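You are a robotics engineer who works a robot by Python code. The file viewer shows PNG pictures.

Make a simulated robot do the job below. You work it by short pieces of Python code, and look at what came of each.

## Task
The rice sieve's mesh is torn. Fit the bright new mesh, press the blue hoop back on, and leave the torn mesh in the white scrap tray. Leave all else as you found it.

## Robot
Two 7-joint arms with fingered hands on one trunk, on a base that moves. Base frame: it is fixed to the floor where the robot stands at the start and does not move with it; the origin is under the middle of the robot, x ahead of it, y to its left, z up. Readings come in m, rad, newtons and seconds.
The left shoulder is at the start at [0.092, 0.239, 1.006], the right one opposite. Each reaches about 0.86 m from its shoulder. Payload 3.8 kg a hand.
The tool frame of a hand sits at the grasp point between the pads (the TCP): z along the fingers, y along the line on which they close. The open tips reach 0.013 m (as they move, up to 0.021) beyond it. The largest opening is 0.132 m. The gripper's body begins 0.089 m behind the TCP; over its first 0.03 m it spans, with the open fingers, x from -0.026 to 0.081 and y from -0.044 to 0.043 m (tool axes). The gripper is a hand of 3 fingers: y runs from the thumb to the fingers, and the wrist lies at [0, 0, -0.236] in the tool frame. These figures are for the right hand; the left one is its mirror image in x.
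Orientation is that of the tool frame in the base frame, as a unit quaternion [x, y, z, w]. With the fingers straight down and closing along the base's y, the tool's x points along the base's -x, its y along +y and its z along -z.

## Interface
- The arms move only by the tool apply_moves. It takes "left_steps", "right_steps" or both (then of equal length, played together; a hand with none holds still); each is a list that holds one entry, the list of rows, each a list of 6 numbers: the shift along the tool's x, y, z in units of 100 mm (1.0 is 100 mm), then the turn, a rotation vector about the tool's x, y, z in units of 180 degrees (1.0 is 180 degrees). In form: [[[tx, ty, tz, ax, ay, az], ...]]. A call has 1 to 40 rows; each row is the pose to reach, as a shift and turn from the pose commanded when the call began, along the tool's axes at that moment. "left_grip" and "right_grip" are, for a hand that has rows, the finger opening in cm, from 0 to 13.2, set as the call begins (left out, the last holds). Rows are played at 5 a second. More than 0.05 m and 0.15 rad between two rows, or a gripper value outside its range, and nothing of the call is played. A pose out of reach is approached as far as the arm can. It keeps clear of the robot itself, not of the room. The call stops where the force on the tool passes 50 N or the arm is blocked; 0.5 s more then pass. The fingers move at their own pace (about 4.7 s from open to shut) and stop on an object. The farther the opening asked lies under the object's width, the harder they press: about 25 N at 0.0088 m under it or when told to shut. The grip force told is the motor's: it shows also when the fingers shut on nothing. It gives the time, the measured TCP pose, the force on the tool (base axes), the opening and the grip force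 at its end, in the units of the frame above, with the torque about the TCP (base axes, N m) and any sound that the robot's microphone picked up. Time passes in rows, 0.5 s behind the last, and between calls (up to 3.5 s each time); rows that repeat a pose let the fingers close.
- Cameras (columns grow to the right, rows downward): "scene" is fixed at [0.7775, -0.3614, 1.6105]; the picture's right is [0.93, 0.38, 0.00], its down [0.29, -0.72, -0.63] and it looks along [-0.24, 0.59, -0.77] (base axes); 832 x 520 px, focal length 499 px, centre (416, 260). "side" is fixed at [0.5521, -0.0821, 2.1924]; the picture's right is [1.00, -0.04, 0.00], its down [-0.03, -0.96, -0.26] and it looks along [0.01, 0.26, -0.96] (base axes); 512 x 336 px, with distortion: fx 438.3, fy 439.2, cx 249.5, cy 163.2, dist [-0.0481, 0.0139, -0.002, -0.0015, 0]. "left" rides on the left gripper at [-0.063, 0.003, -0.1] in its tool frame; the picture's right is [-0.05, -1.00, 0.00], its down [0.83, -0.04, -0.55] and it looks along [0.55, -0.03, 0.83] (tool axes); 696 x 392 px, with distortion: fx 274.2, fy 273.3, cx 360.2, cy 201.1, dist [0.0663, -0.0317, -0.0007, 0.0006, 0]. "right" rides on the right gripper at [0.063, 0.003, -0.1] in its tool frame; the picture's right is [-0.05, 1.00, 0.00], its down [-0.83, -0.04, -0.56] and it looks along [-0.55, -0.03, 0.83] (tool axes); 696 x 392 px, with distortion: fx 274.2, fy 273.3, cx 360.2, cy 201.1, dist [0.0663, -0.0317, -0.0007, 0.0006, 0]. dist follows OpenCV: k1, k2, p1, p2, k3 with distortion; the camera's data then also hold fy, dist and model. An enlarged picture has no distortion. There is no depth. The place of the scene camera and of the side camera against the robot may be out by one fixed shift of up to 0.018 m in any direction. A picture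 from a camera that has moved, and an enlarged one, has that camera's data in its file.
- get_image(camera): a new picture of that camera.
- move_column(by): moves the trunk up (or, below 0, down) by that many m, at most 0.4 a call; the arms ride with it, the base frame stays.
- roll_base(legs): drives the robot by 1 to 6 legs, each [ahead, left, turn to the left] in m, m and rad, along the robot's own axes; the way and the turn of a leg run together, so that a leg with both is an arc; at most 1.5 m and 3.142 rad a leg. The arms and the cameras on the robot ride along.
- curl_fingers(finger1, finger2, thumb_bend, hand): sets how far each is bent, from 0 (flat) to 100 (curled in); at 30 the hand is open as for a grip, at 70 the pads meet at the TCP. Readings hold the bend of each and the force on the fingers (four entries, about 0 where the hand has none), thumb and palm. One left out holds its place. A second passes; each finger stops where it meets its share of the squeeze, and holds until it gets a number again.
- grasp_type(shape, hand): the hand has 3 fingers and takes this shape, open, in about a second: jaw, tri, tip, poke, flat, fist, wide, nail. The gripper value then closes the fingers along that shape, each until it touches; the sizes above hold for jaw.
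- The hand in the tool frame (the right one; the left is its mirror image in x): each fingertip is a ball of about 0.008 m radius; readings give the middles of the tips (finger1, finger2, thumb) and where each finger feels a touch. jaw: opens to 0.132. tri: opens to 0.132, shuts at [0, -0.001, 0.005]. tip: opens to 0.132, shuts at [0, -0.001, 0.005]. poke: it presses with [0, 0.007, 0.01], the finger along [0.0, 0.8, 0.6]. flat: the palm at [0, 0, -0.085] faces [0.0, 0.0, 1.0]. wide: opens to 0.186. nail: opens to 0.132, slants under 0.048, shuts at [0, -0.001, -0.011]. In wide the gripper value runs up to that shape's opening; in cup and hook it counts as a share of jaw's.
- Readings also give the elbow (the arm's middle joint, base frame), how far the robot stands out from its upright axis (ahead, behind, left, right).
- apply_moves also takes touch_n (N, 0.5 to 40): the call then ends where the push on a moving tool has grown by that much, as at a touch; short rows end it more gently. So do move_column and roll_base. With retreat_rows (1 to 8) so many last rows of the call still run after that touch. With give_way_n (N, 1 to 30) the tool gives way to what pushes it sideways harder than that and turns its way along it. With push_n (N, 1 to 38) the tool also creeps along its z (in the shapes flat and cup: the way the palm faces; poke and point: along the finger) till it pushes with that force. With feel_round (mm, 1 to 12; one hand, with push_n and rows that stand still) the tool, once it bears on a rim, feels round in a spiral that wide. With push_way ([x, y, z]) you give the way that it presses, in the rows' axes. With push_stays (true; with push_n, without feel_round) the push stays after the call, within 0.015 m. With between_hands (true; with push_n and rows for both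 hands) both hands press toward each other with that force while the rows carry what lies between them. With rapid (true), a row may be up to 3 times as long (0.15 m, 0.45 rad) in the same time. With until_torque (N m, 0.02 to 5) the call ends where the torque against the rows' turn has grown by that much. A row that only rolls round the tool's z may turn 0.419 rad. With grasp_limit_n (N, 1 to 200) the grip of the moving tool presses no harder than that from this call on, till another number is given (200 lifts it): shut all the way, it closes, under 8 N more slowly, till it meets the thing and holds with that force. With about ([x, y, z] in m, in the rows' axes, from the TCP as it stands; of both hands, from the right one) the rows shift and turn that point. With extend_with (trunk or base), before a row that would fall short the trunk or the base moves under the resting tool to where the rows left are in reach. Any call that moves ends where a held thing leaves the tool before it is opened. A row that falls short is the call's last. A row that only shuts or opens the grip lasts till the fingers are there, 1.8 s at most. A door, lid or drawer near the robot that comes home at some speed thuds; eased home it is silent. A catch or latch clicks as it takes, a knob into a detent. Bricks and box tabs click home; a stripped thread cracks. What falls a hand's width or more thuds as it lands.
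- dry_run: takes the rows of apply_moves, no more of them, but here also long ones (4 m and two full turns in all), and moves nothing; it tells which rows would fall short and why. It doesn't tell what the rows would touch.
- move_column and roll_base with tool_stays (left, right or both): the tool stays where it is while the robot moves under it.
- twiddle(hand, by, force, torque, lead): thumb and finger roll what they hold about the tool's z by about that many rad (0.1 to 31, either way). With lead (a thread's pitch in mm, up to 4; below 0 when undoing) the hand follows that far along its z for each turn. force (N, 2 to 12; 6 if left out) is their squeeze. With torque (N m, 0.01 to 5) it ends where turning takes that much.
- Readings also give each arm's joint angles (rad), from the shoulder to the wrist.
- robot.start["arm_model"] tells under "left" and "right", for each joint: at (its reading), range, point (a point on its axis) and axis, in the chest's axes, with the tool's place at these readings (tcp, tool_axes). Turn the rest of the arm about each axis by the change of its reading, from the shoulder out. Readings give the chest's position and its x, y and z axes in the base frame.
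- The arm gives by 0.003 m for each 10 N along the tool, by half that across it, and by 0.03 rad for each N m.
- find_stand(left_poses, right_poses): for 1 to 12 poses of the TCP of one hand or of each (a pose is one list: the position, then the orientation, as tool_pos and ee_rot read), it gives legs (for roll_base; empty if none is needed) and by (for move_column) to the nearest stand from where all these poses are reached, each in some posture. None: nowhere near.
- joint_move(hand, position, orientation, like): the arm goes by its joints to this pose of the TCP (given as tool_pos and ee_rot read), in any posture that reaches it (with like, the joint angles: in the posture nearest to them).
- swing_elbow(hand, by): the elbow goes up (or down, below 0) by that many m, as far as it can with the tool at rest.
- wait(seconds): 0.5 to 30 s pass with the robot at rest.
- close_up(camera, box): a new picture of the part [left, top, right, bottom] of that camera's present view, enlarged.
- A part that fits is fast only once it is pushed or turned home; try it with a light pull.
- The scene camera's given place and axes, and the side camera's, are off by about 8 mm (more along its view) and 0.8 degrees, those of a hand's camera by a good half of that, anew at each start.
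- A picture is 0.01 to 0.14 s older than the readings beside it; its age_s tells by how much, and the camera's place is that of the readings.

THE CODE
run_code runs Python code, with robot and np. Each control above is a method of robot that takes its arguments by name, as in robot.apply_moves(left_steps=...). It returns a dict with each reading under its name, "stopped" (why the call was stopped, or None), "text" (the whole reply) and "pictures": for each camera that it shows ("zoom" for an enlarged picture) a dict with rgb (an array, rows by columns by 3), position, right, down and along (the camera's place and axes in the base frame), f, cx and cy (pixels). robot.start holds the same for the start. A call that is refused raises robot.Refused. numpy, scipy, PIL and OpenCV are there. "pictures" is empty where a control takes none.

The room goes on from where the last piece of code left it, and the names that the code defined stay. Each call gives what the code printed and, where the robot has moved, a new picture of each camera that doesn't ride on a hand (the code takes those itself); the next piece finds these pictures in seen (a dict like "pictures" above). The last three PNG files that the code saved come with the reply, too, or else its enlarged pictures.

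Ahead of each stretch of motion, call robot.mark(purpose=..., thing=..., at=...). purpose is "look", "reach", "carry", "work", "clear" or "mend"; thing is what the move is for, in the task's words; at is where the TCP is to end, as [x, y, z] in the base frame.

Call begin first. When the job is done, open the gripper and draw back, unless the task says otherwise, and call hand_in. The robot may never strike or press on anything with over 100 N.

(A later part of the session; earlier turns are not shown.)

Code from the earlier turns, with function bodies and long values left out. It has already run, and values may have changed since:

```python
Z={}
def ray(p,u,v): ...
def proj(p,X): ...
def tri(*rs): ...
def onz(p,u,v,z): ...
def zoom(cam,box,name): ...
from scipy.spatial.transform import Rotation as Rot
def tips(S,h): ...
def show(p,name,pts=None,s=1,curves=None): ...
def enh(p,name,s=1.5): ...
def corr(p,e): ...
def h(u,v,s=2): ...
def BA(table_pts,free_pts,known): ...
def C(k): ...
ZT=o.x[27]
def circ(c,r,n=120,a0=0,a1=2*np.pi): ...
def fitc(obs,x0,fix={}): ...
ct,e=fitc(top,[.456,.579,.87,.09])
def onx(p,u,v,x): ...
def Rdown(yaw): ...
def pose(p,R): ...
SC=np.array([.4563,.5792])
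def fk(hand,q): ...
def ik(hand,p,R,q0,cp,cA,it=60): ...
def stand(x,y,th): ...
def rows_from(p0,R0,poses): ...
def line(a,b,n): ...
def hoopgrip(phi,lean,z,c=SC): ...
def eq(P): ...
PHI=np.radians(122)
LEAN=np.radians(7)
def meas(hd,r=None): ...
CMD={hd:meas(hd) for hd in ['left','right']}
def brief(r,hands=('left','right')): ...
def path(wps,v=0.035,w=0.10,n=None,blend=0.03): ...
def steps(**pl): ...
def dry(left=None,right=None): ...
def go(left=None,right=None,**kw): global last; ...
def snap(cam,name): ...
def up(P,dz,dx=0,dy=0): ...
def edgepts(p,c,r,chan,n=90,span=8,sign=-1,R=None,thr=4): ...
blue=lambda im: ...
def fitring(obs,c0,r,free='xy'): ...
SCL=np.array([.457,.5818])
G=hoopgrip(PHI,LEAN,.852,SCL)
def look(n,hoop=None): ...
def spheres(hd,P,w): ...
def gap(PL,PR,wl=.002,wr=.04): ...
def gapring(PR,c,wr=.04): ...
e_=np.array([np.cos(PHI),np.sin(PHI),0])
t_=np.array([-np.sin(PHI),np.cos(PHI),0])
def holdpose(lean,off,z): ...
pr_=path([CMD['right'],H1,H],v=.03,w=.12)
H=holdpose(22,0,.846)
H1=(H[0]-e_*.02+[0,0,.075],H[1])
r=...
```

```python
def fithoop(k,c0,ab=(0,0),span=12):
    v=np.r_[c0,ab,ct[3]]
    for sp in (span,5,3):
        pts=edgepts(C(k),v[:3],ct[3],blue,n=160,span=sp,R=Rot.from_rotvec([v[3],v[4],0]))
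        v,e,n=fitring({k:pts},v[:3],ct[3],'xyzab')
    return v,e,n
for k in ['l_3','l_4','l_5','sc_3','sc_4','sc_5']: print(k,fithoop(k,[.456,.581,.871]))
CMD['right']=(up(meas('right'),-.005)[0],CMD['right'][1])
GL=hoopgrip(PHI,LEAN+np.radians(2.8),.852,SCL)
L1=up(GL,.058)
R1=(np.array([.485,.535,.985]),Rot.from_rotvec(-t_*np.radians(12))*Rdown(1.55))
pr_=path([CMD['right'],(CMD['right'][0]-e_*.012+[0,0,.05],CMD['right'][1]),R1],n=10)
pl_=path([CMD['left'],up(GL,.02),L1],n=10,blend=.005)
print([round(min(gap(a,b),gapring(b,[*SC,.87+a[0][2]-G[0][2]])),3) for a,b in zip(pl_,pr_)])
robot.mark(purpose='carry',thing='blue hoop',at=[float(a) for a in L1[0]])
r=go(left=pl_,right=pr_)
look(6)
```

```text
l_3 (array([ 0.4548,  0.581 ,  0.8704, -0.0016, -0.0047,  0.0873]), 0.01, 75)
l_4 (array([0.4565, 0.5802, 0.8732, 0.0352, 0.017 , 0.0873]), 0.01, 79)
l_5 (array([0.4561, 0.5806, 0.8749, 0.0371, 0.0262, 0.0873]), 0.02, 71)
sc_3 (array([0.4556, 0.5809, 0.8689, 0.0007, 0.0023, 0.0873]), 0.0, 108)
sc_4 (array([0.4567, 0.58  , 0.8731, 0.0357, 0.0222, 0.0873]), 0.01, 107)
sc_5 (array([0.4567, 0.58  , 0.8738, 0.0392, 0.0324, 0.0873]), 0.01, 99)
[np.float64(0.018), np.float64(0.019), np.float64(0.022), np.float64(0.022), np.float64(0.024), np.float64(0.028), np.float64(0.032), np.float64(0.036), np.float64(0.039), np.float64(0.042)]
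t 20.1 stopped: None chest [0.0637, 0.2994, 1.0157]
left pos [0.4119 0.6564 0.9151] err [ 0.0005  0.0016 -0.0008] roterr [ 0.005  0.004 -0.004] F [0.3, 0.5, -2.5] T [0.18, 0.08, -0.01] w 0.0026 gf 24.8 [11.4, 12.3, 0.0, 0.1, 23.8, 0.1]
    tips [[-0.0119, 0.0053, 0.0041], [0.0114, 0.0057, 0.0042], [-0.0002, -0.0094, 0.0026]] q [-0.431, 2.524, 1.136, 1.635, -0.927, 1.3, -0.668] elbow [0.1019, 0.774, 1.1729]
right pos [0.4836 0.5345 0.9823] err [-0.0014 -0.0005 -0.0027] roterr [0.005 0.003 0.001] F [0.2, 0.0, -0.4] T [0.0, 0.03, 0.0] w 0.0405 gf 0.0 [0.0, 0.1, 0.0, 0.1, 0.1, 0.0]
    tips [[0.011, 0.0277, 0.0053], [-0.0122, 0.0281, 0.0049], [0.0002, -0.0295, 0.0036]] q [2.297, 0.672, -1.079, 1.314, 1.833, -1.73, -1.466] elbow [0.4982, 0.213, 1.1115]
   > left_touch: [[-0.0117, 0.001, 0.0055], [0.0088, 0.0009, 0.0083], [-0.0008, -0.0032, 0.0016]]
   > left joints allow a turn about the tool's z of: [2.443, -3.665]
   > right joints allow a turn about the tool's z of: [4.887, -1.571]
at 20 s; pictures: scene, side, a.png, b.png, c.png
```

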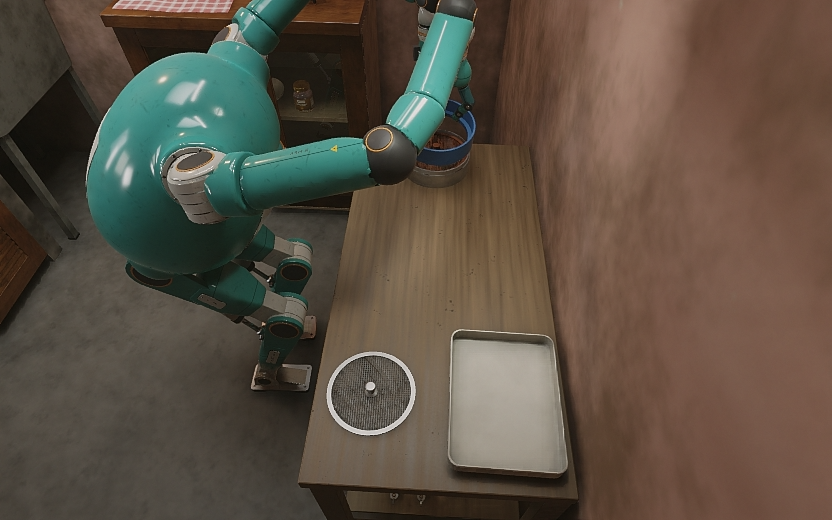

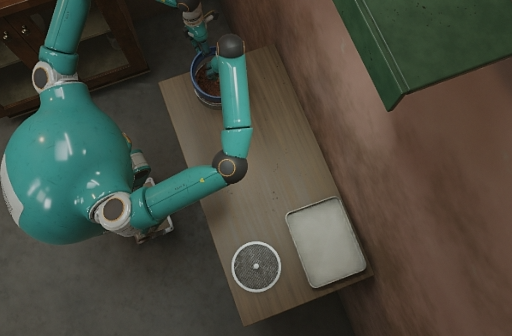

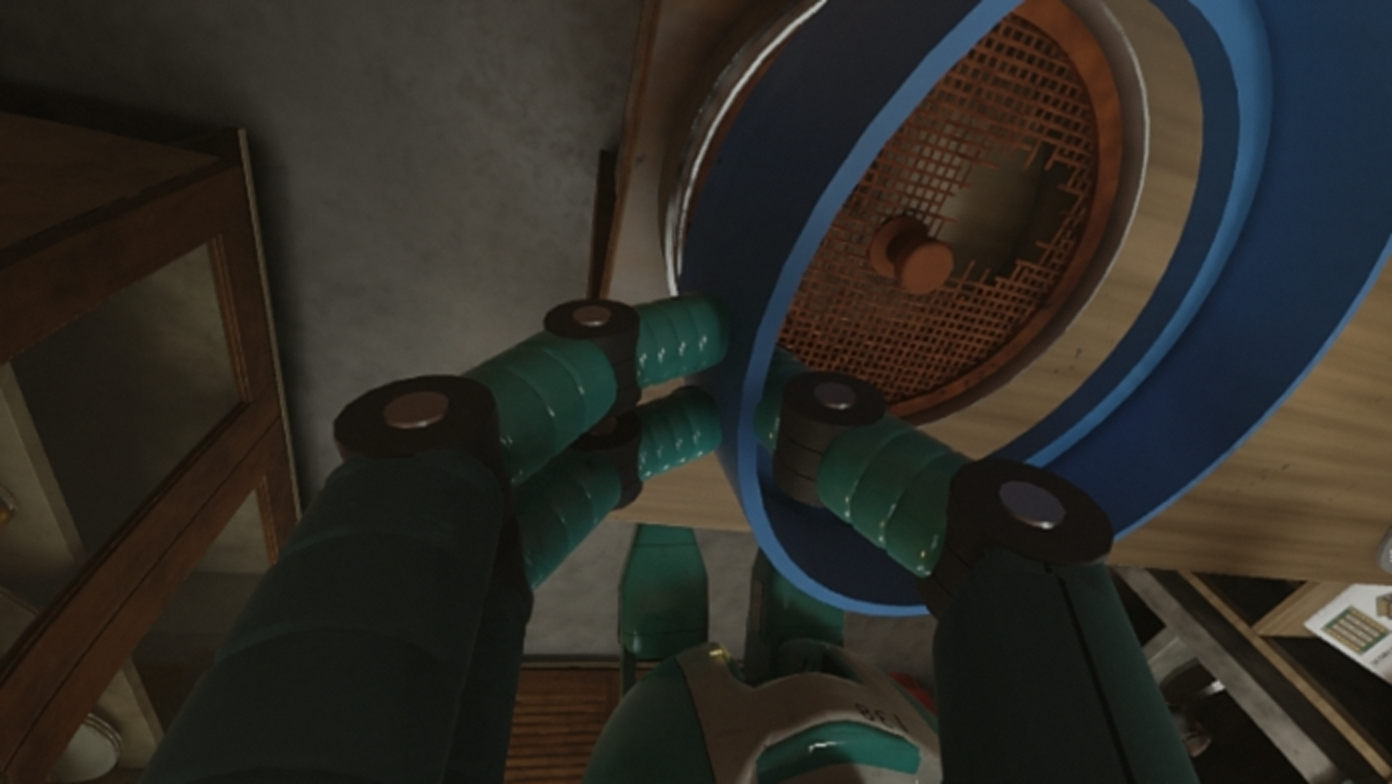

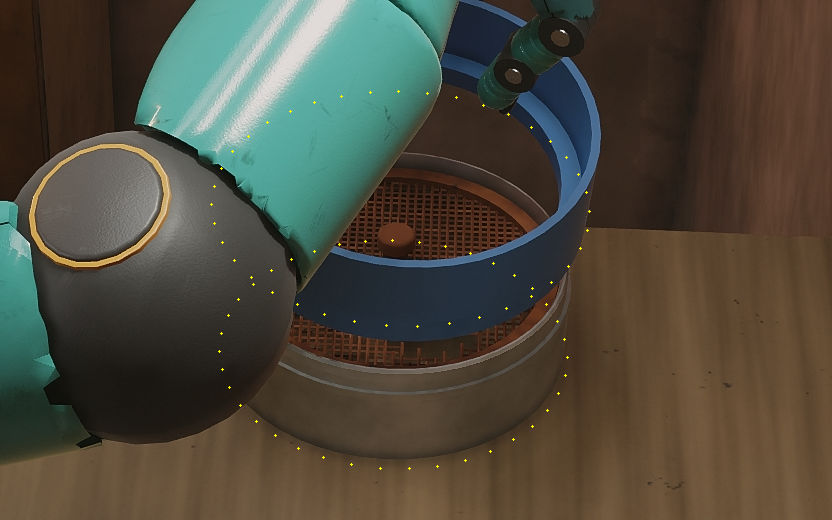

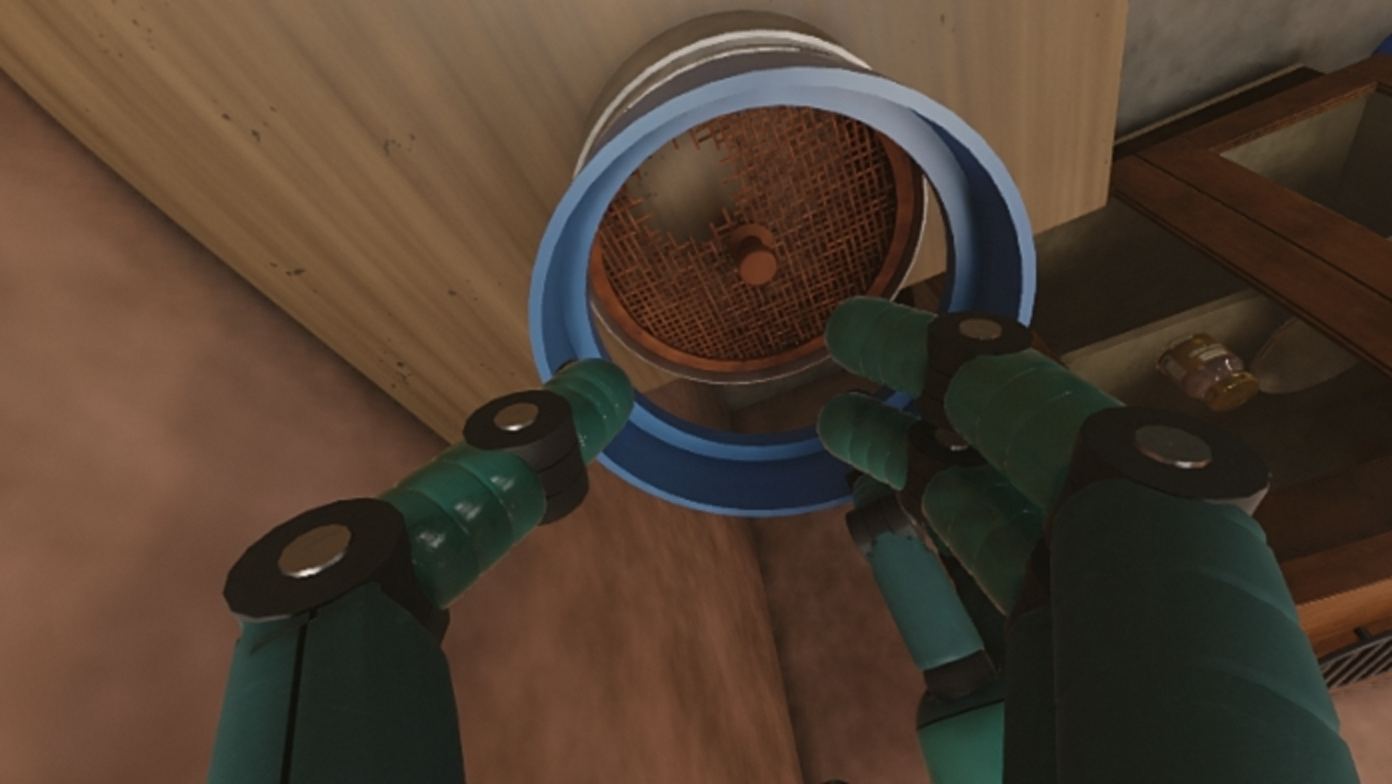

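```python
obs={'l_6':[h(885,616),h(1200,478),h(1390,258),h(738,420),h(800,226),h(980,0)],'sc_6':[(601,140),(415,268),(480,0),(548,238)],'r_6':[h(800,68),h(529,305),h(1036,270),h(770,516)]}
v,e,n=fitring(obs,[.456,.58,.92],ct[3],'xyzab');print(v,e)
for k in ['l_6','r_6','sc_6']: print(k,fithoop(k,v[:3],v[3:5],6))
print('knob',tri(ray(C('l_6'),*h(927,267)),ray(C('r_6'),*h(758,268)),ray(C('sc_6'),397,234)))
for k,uv in [('l_6',h(927,267)),('r_6',h(758,268)),('sc_6',(397,234))]: print(k,onz(C(k),*uv,.8472))
zoom('right',[260,0,520,200],'r_6z');show(Z['r_6z'],'a.png',None,2)
zoom('scene',[410,140,480,195],'sc_6z');show(Z['sc_6z'],'b.png',None,1.5)
```

```text
[0.4575 0.5817 0.9133 0.1329 0.0836 0.0873] 0.14
l_6 (array([0.4577, 0.5816, 0.9136, 0.1285, 0.0787, 0.0873]), 0.02, 88)
r_6 (array([0.457 , 0.5805, 0.9151, 0.1238, 0.0801, 0.0873]), 0.02, 122)
sc_6 (array([0.4549, 0.5909, 0.9063, 0.1375, 0.0815, 0.0873]), 0.11, 92)
knob (array([0.4531, 0.5868, 0.8455]), [0.0009, 0.0008, 0.0003])
l_6 [0.454  0.5884 0.8472]
r_6 [0.4527 0.5854 0.8472]
sc_6 [0.4536 0.5852 0.8472]
at 20 s; pictures: a.png, b.png
```

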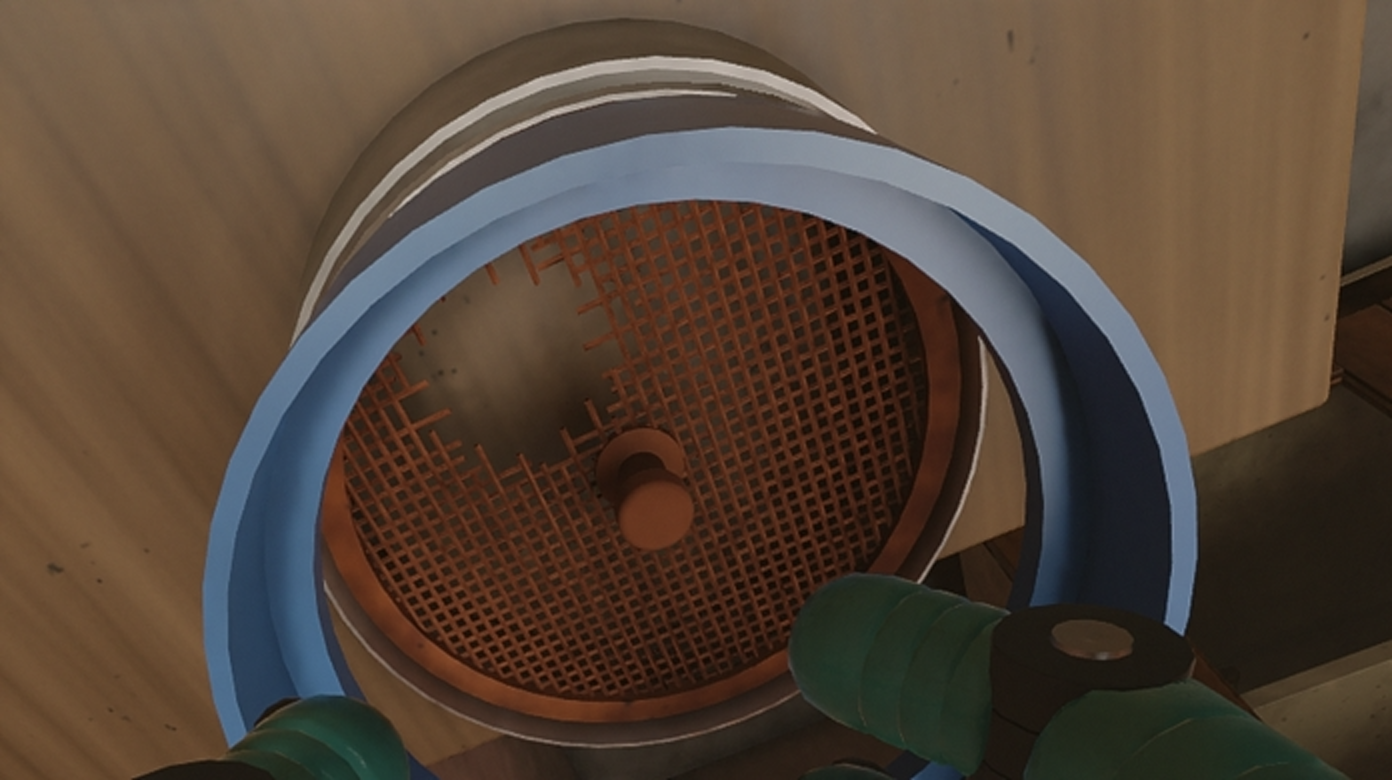

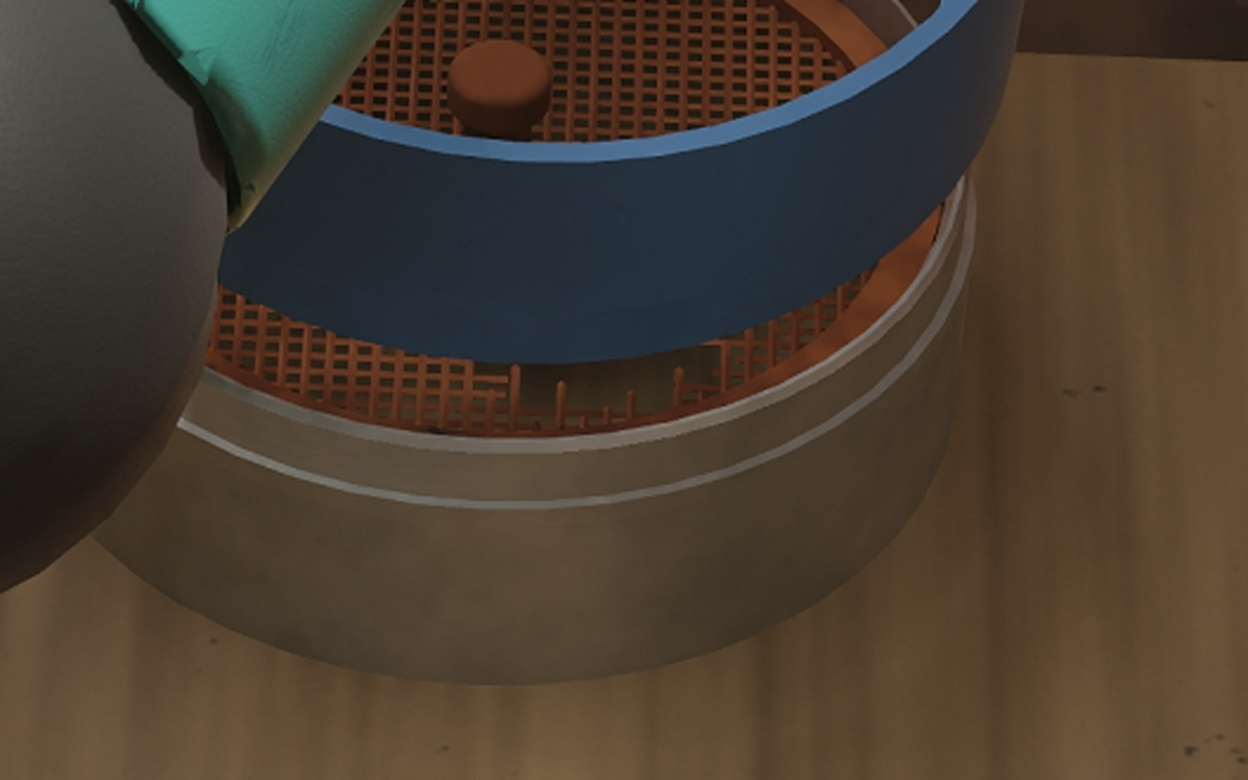

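```python
def inhand(k,M,c0,ab):
    v,e,n=fithoop(k,c0,ab,8);nrm=Rot.from_rotvec([v[3],v[4],0]).apply([0,0,1])
    return M[1].inv().apply(v[:3]-M[0]),M[1].inv().apply(nrm),v,e,n
IH=inhand('l_6',meas('left'),v[:3],v[3:5]);print(IH)
def hoop_of(P,IH_=None):
    a=IH_ or IH;n=P[1].apply(a[1]);return P[0]+P[1].apply(a[0]),(-n[1],n[0])
RL=Rot.from_rotvec([-.1285,-.0787,0])*CMD['left'][1]
p0=CMD['left'][0]
LP=(p0+e_*.20+[0,0,.008],RL)
KC=np.array([.4530,.5855]);YK=1.2
CMD['right']=(meas('right')[0],CMD['right'][1])
KU=(np.r_[KC,.885],Rdown(YK))
pl_=path([CMD['left'],(p0+e_*.04+[0,0,.006],RL),LP],n=11,blend=.015)
pr_=path([CMD['right'],(np.r_[KC+[.008,-.012],.955],Rdown(YK)),KU],n=14)
pl_+=[pl_[-1]]*3
print([round(min(gap(a,b),gapring(b,hoop_of(a)[0])),3) for a,b in zip(pl_,pr_)]);dry(left=pl_,right=pr_)
robot.mark(purpose='carry',thing='blue hoop',at=[float(a) for a in LP[0]])
r=go(left=pl_,right=pr_,right_grip=3.2)
look(7)
print(inhand('l_7',meas('left'),*hoop_of(meas('left'))))
```

```text
(array([ 0.0004, -0.0863,  0.0158]), array([ 0.0017, -0.3095, -0.9509]), array([0.4577, 0.5816, 0.9136, 0.1284, 0.0786, 0.0873]), 0.01, 88)
[np.float64(0.047), np.float64(0.039), np.float64(0.029), np.float64(0.025), np.float64(0.023), np.float64(0.024), np.float64(0.032), np.float64(0.043), np.float64(0.053), np.float64(0.06), np.float64(0.063), np.float64(0.057), np.float64(0.053), np.float64(0.052)]
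every row is in reach
left fingertips at the last pose, as now bent (base frame): [[0.314, 0.835, 0.918], [0.293, 0.823, 0.918], [0.311, 0.817, 0.923]]
right fingertips at the last pose, as now bent (base frame): [[0.423, 0.585, 0.882], [0.431, 0.607, 0.882], [0.48, 0.575, 0.883]]
t 23.4 stopped: None chest [0.0637, 0.2995, 1.0157]
left pos [0.306  0.827  0.9222] err [ 0.0006  0.0026 -0.0017] roterr [ 0.002  0.003 -0.003] F [-0.2, 0.1, -1.7] T [0.18, 0.12, -0.01] w 0.0022 gf 25.1 [12.0, 12.0, 0.1, 0.1, 23.8, 0.1]
    tips [[-0.0119, 0.0053, 0.0041], [0.0114, 0.0057, 0.0042], [-0.0002, -0.0094, 0.0026]] q [-0.396, 2.059, 1.051, 1.541, -0.923, 1.478, -1.134] elbow [-0.0256, 0.8289, 1.1264]
right pos [0.4532 0.587  0.886 ] err [0.0002 0.0015 0.001 ] roterr [-0.    -0.     0.001] F [0.1, -0.6, 0.2] T [0.01, 0.02, -0.04] w 0.0318 gf 0.1 [0.0, 0.0, 0.0, 0.0, 0.0, 0.0]
    tips [[0.012, 0.0247, 0.0047], [-0.0123, 0.0238, 0.0046], [-0.0001, -0.025, 0.0036]] q [2.297, 0.405, -1.272, 1.173, 1.71, -1.689, -1.065] elbow [0.463, 0.2907, 1.0833]
   > left_touch: [[-0.0109, 0.001, 0.0064], [0.0098, 0.0023, 0.0085], [-0.0011, -0.0026, 0.0015]]
   > left joints allow a turn about the tool's z of: [1.745, -4.189]
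   > right joints allow a turn about the tool's z of: [4.538, -1.92]
(array([ 0.0011, -0.0867,  0.0153]), array([ 0.0057, -0.3148, -0.9491]), array([ 0.3511,  0.7524,  0.9349,  0.0026, -0.0014,  0.0873]), 0.1, 88)
at 23 s; pictures: scene, side, a.png, b.png, c.png
```

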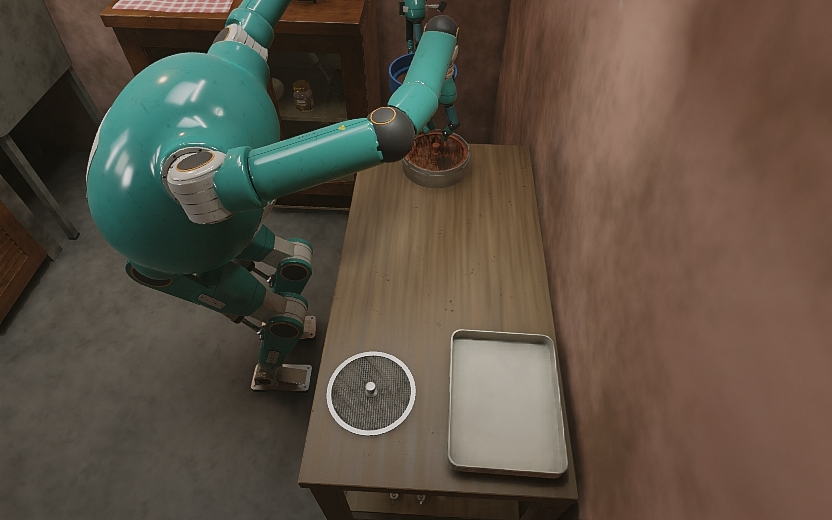

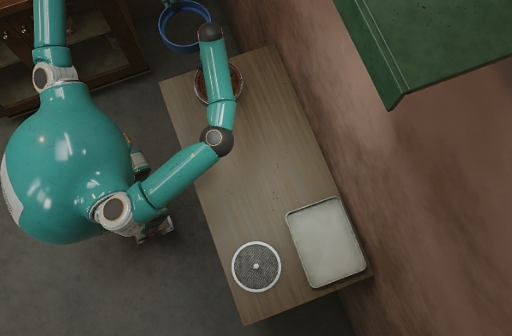

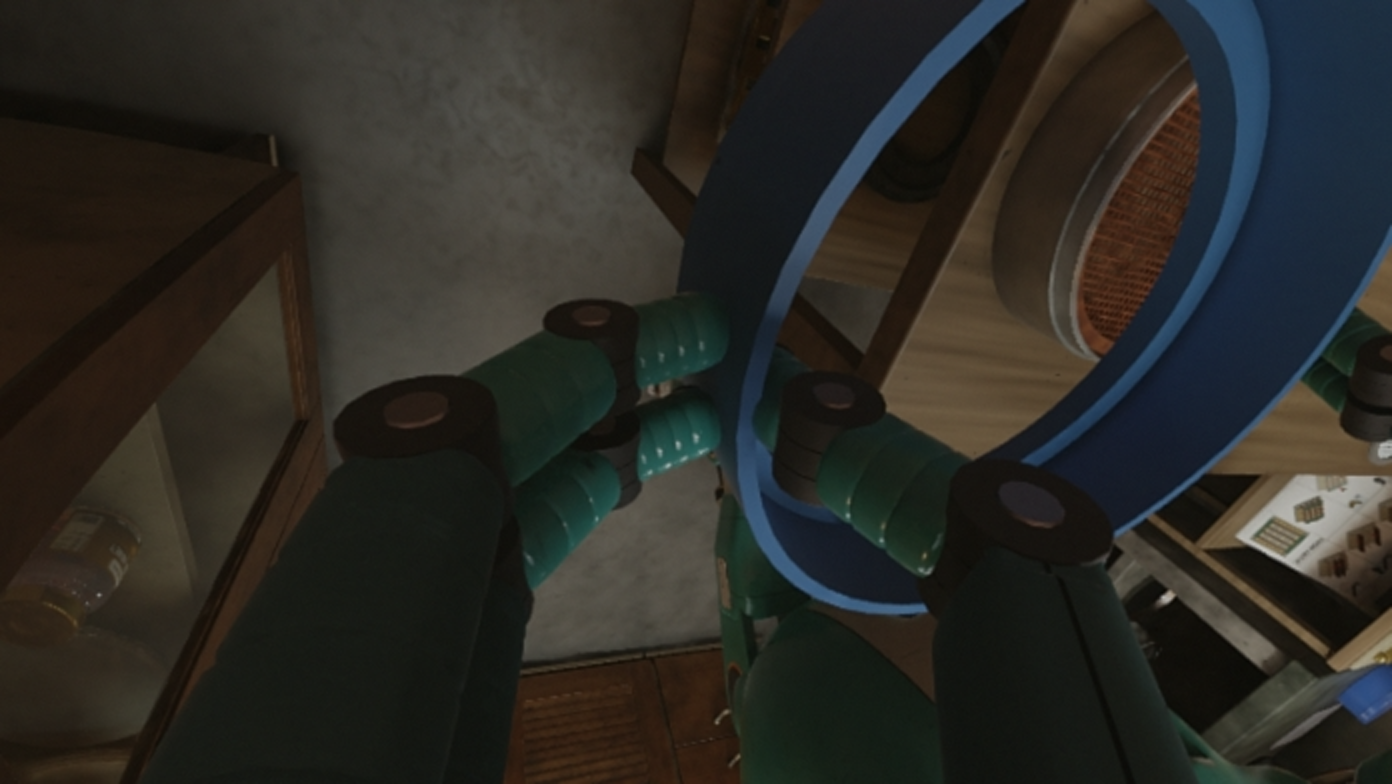

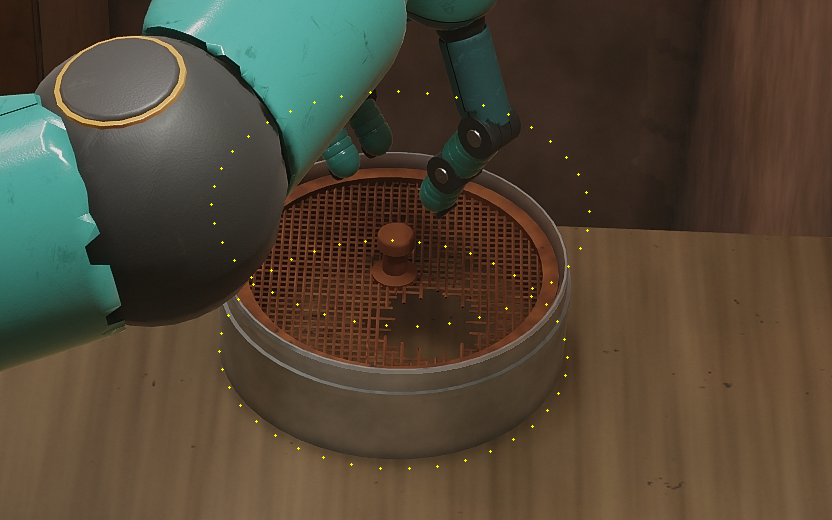

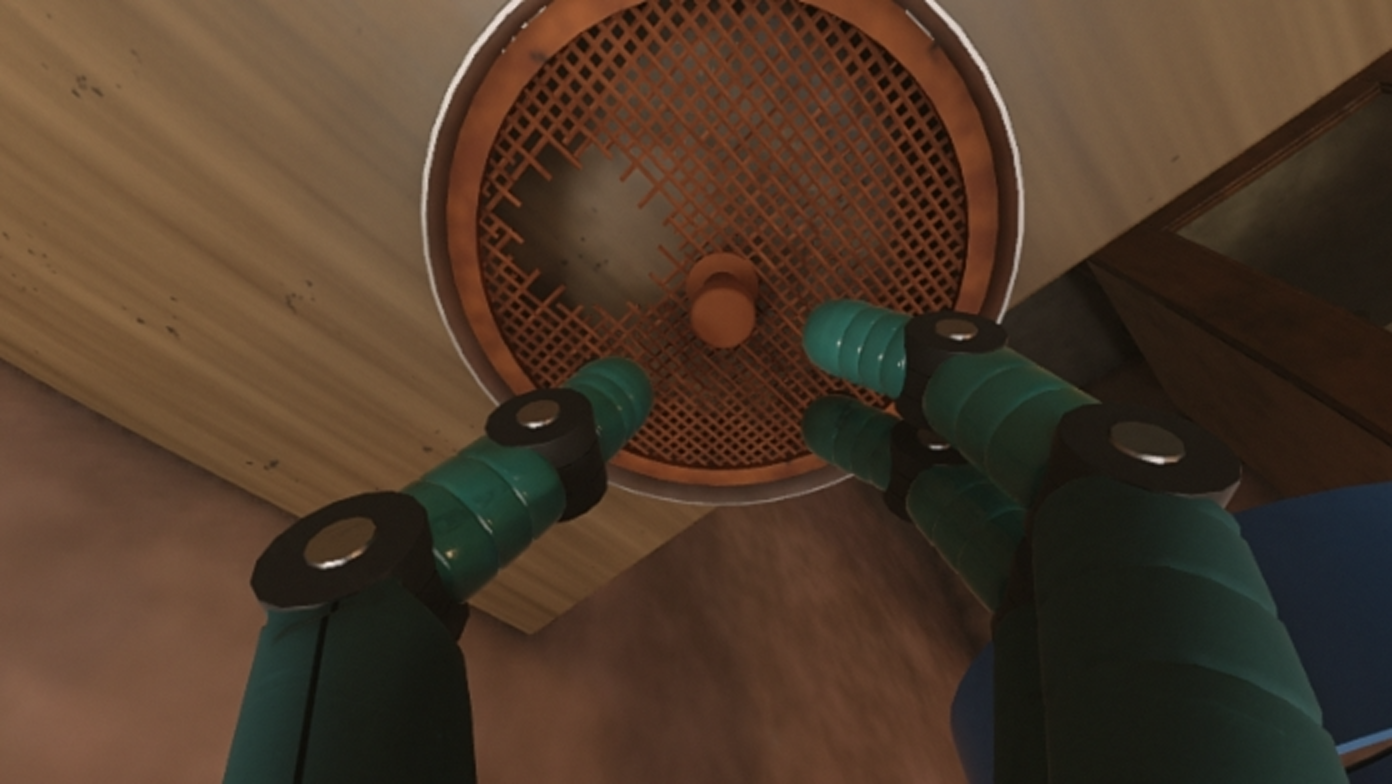

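```python
gray=lambda im:im.mean(2)
red=lambda im:im[...,0]-im[...,2]
zoom('right',[200,0,520,260],'r_7z')
print('knob',onz(C('r_7'),*h(723,317.5),.8472),onz(C('r_7'),*h(723,317.5),.8455),tri(ray(C('r_7'),*h(723,317.5)),ray(C('sc_7'),396,234)))
pts=edgepts(C('r_7'),[*KC,.827],.0784,red,n=160,span=5,thr=3);print('mesh',fitring({'r_7':pts},[*KC,.827],.0784,'xyz'),fitring({'r_7':pts},[*KC,.827],.0784,'xyzab'))
p2=edgepts(C('sc_7'),[*KC,.827],.0784,red,n=160,span=5,thr=3);print('mesh2',fitring({'r_7':pts,'sc_7':p2},[*KC,.827],.0784,'xyzr'))
pf=edgepts(C('r_7'),[*KC,.836],.0825,gray,n=160,span=5,thr=3);pf2=edgepts(C('sc_7'),[*KC,.836],.0825,gray,n=160,span=5,thr=3)
FR,e,n=fitring({'r_7':pf,'sc_7':pf2},[*KC,.836],.0825,'xyzr');print('frame top',FR,e,n)
print(fitring({'r_7':pf},FR[:3],FR[5],'xyz'),fitring({'sc_7':pf2},FR[:3],FR[5],'xy'))
show(C('r_7z'),'a.png',[[*KC,.8465]],2,[circ(FR[:3],FR[5],60)]);show(C('sc_7'),'b.png',None,2,[circ(FR[:3],FR[5],60)])
```

```text
knob [0.4524 0.5861 0.8472] [0.4527 0.5868 0.8455] (array([0.4526, 0.5866, 0.8459]), [0.0, 0.0])
mesh (array([0.4528, 0.5861, 0.8274, 0.    , 0.    , 0.0784]), 0.12, 103) (array([ 0.4528,  0.5864,  0.8275, -0.0088, -0.0017,  0.0784]), 0.07, 103)
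mesh2 (array([0.4527, 0.5858, 0.8278, 0.    , 0.    , 0.0781]), 0.24, 183)
frame top [0.453  0.5865 0.8336 0.     0.     0.0825] 0.19 208
(array([0.453 , 0.5865, 0.8337, 0.    , 0.    , 0.0825]), 0.09, 94) (array([0.4521, 0.5854, 0.8336, 0.    , 0.    , 0.0825]), 0.54, 114)
at 23 s; pictures: a.png, b.png
```

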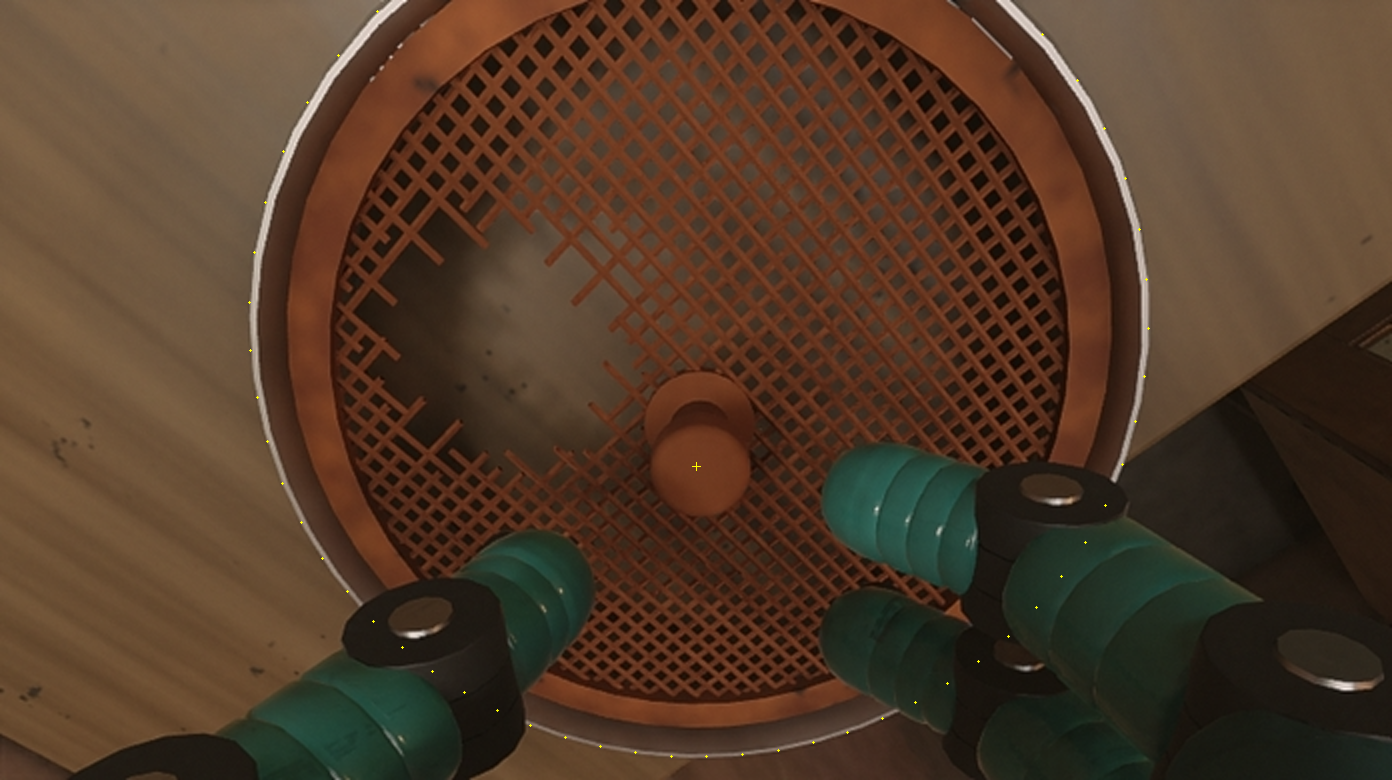

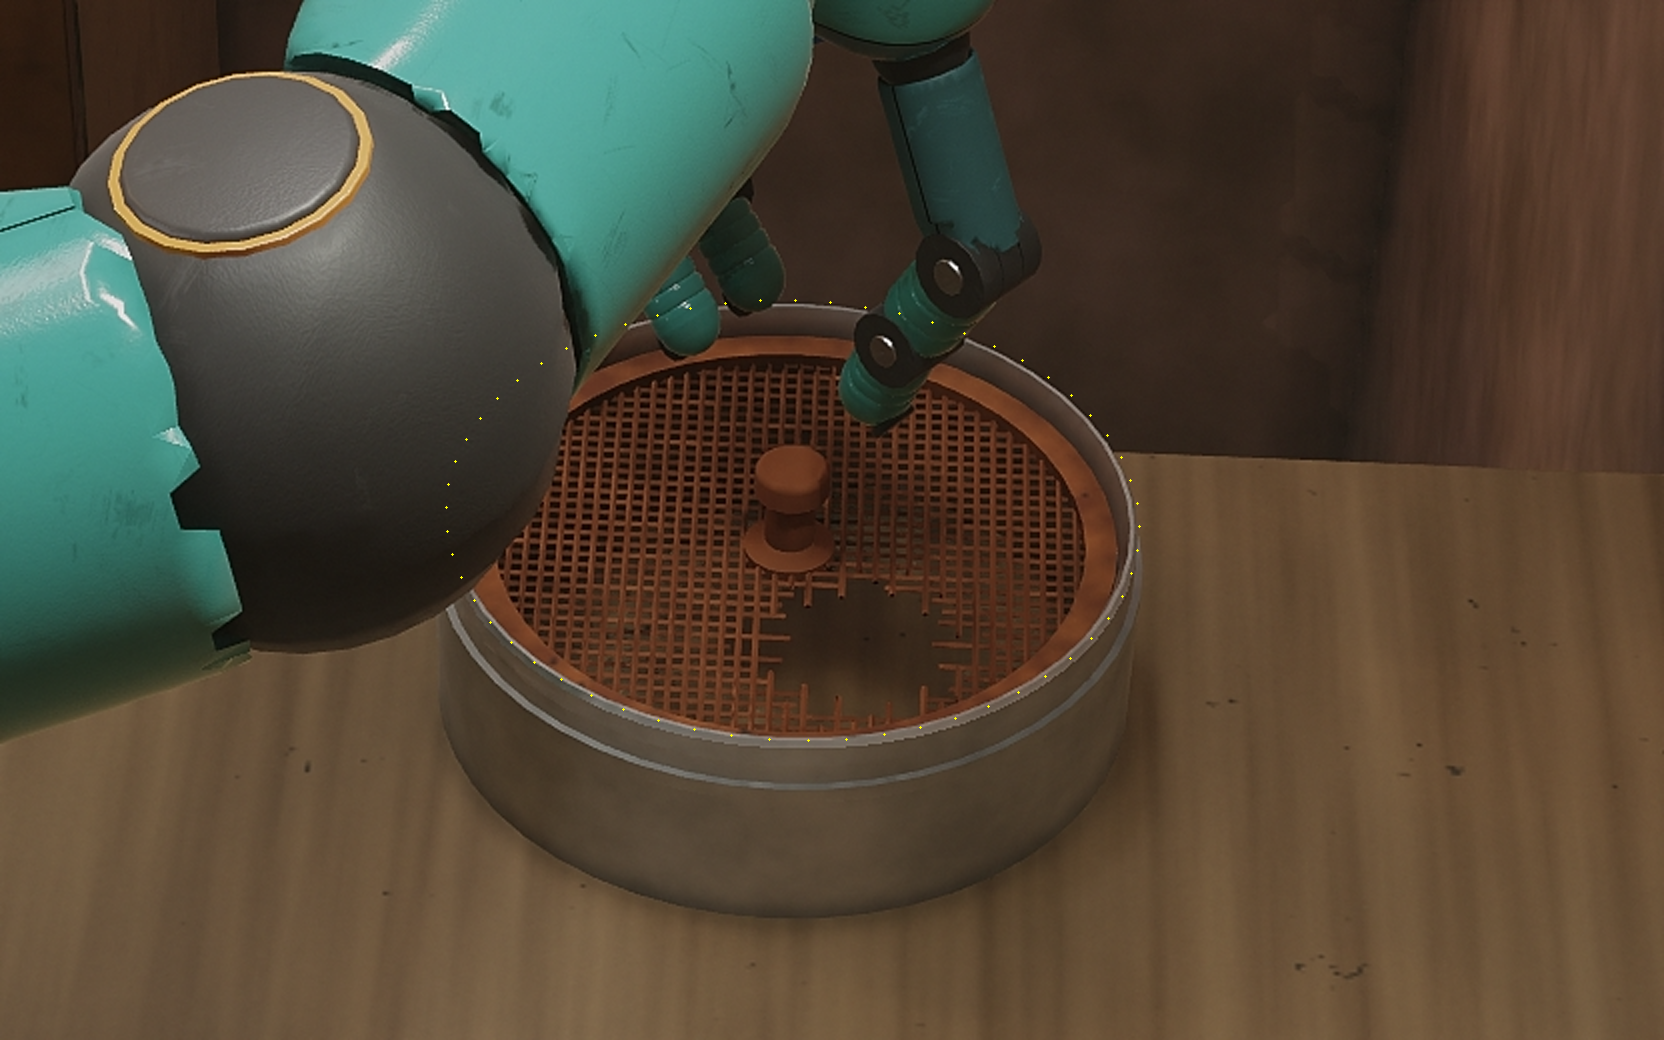

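```python
KC=np.array([.4527,.5864]);FC=np.array([.4530,.5865])
CMD['right']=(meas('right')[0],CMD['right'][1])
def knobpose(c,z,yaw):
    R=Rdown(yaw);return np.r_[c,z]-R.apply([0,.002,0]),R
KG=knobpose(KC,.8455,YK)
robot.mark(purpose='reach',thing='torn mesh',at=[float(a) for a in KG[0]])
r=go(right=path([CMD['right'],KG],n=4))
r=go(right=[KG]*2,right_grip=0,grasp_limit_n=10)
look(8)
```

```text
t 24.6 stopped: None chest [0.0637, 0.2995, 1.0157]
right pos [0.4534 0.5863 0.8439] err [-0.0012  0.0006 -0.0016] roterr [ 0.    -0.     0.001] F [-0.3, 0.4, -0.3] T [-0.01, 0.01, 0.01] w 0.0318 gf 0.1 [0.0, 0.0, 0.0, 0.0, 0.0, 0.1]
    tips [[0.012, 0.0247, 0.0047], [-0.0123, 0.0238, 0.0046], [-0.0001, -0.025, 0.0036]] q [2.227, 0.401, -1.293, 1.211, 1.66, -1.635, -1.051] elbow [0.4666, 0.287, 1.0604]
   > left_touch: [[-0.0111, 0.0016, 0.0064], [0.009, 0.0027, 0.0081], [-0.0005, -0.0023, 0.0019]]
   > right joints allow a turn about the tool's z of: [4.014, -1.92]
t 26.8 stopped: None chest [0.0638, 0.2995, 1.0157]
right pos [0.4535 0.5864 0.8439] err [-0.0011  0.0007 -0.0016] roterr [0.002 0.001 0.001] F [0.7, 0.2, -0.3] T [0.03, -0.01, 0.04] w 0.0112 gf 9.6 [3.5, 4.2, 0.1, 0.0, 7.3, 0.0]
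    tips [[0.0116, 0.0117, 0.0054], [-0.0124, 0.0127, 0.0053], [-0.0005, -0.0133, 0.0031]] q [2.225, 0.401, -1.293, 1.211, 1.66, -1.635, -1.051] elbow [0.4666, 0.287, 1.0604]
   > left_mean force: [-0.1, 0.02, -1.84]
   > left_touch: [[-0.0108, 0.0003, 0.007], [0.009, 0.0013, 0.0084], [-0.0003, -0.0029, 0.0012]]
   > right_mean force: [-0.03, 0.09, -0.05]
   > right_touch: [[0.0072, 0.0075, 0.005], [-0.0065, 0.0075, 0.0047], [-0.0011, -0.0071, 0.0032]]
   > right joints allow a turn about the tool's z of: [4.014, -1.92]
at 27 s; pictures: scene, side, a.png, b.png, c.png
```

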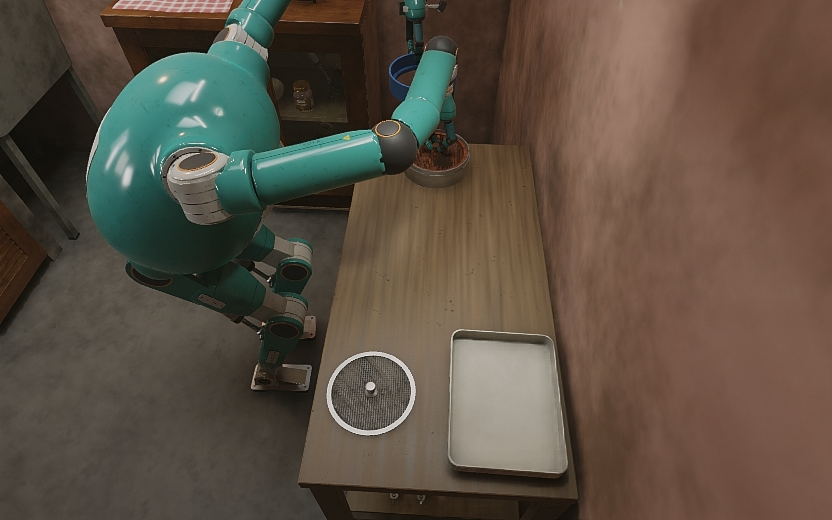

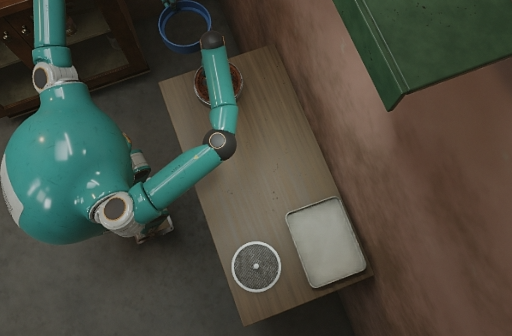

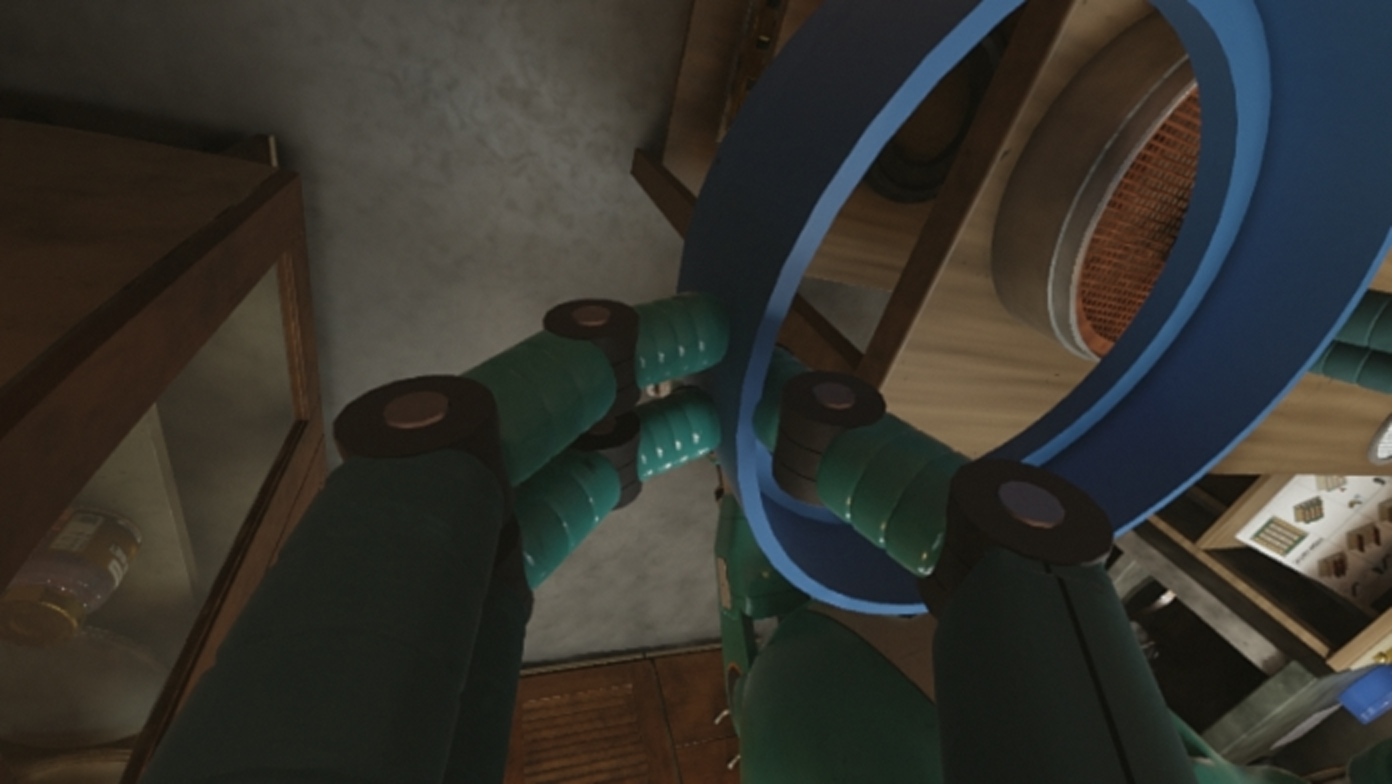

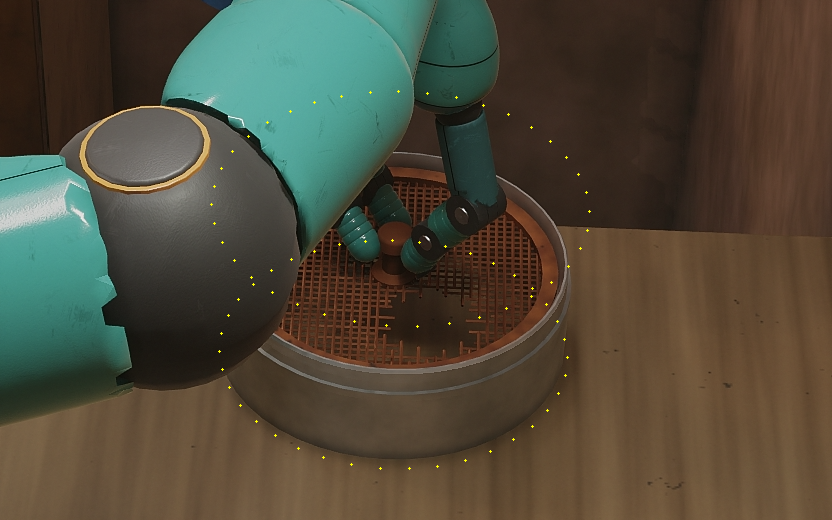

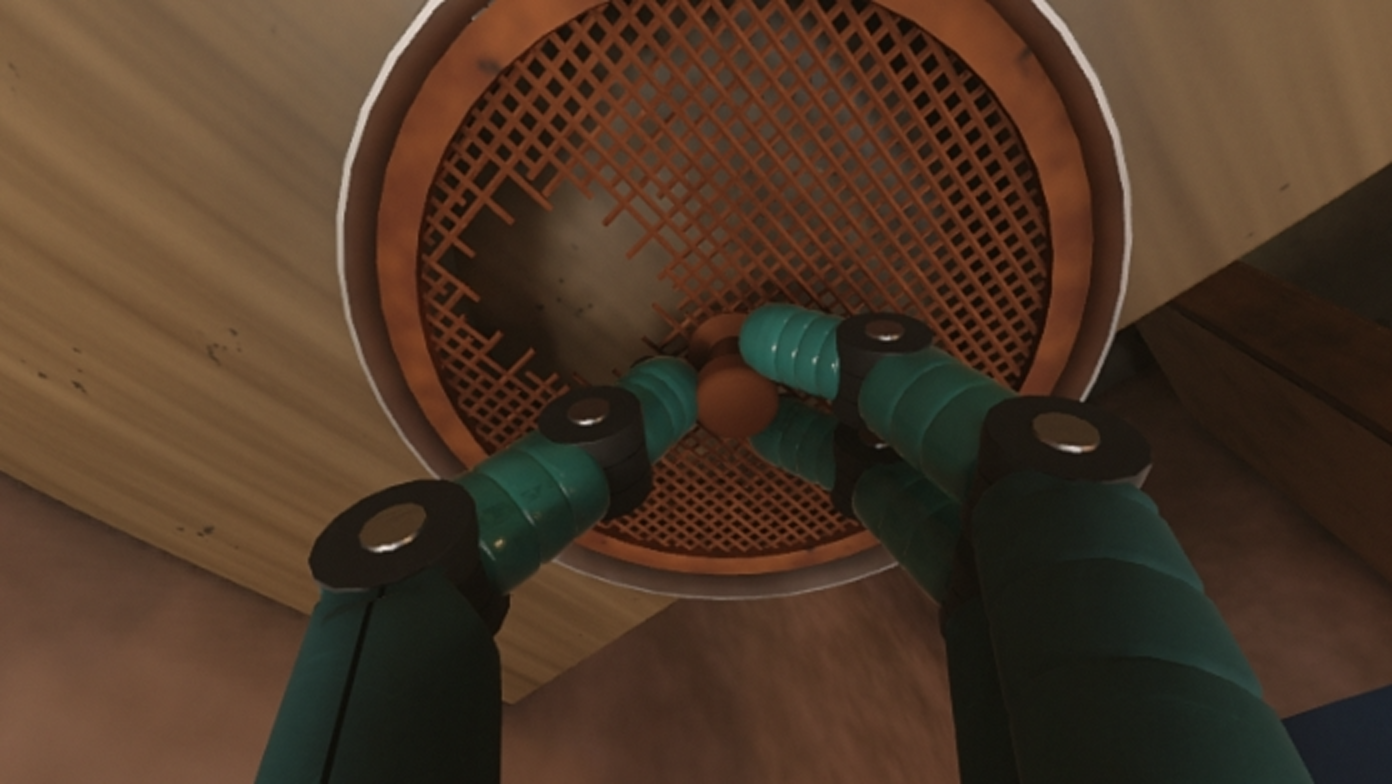

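```python
zoom('scene',[430,315,590,490],'sc_tray');zoom('side',[270,185,385,300],'si_tray')
show(Z['sc_tray'],'a.png',None,2);show(Z['si_tray'],'b.png',None,3)
```

```text
at 27 s; pictures: a.png, b.png
```

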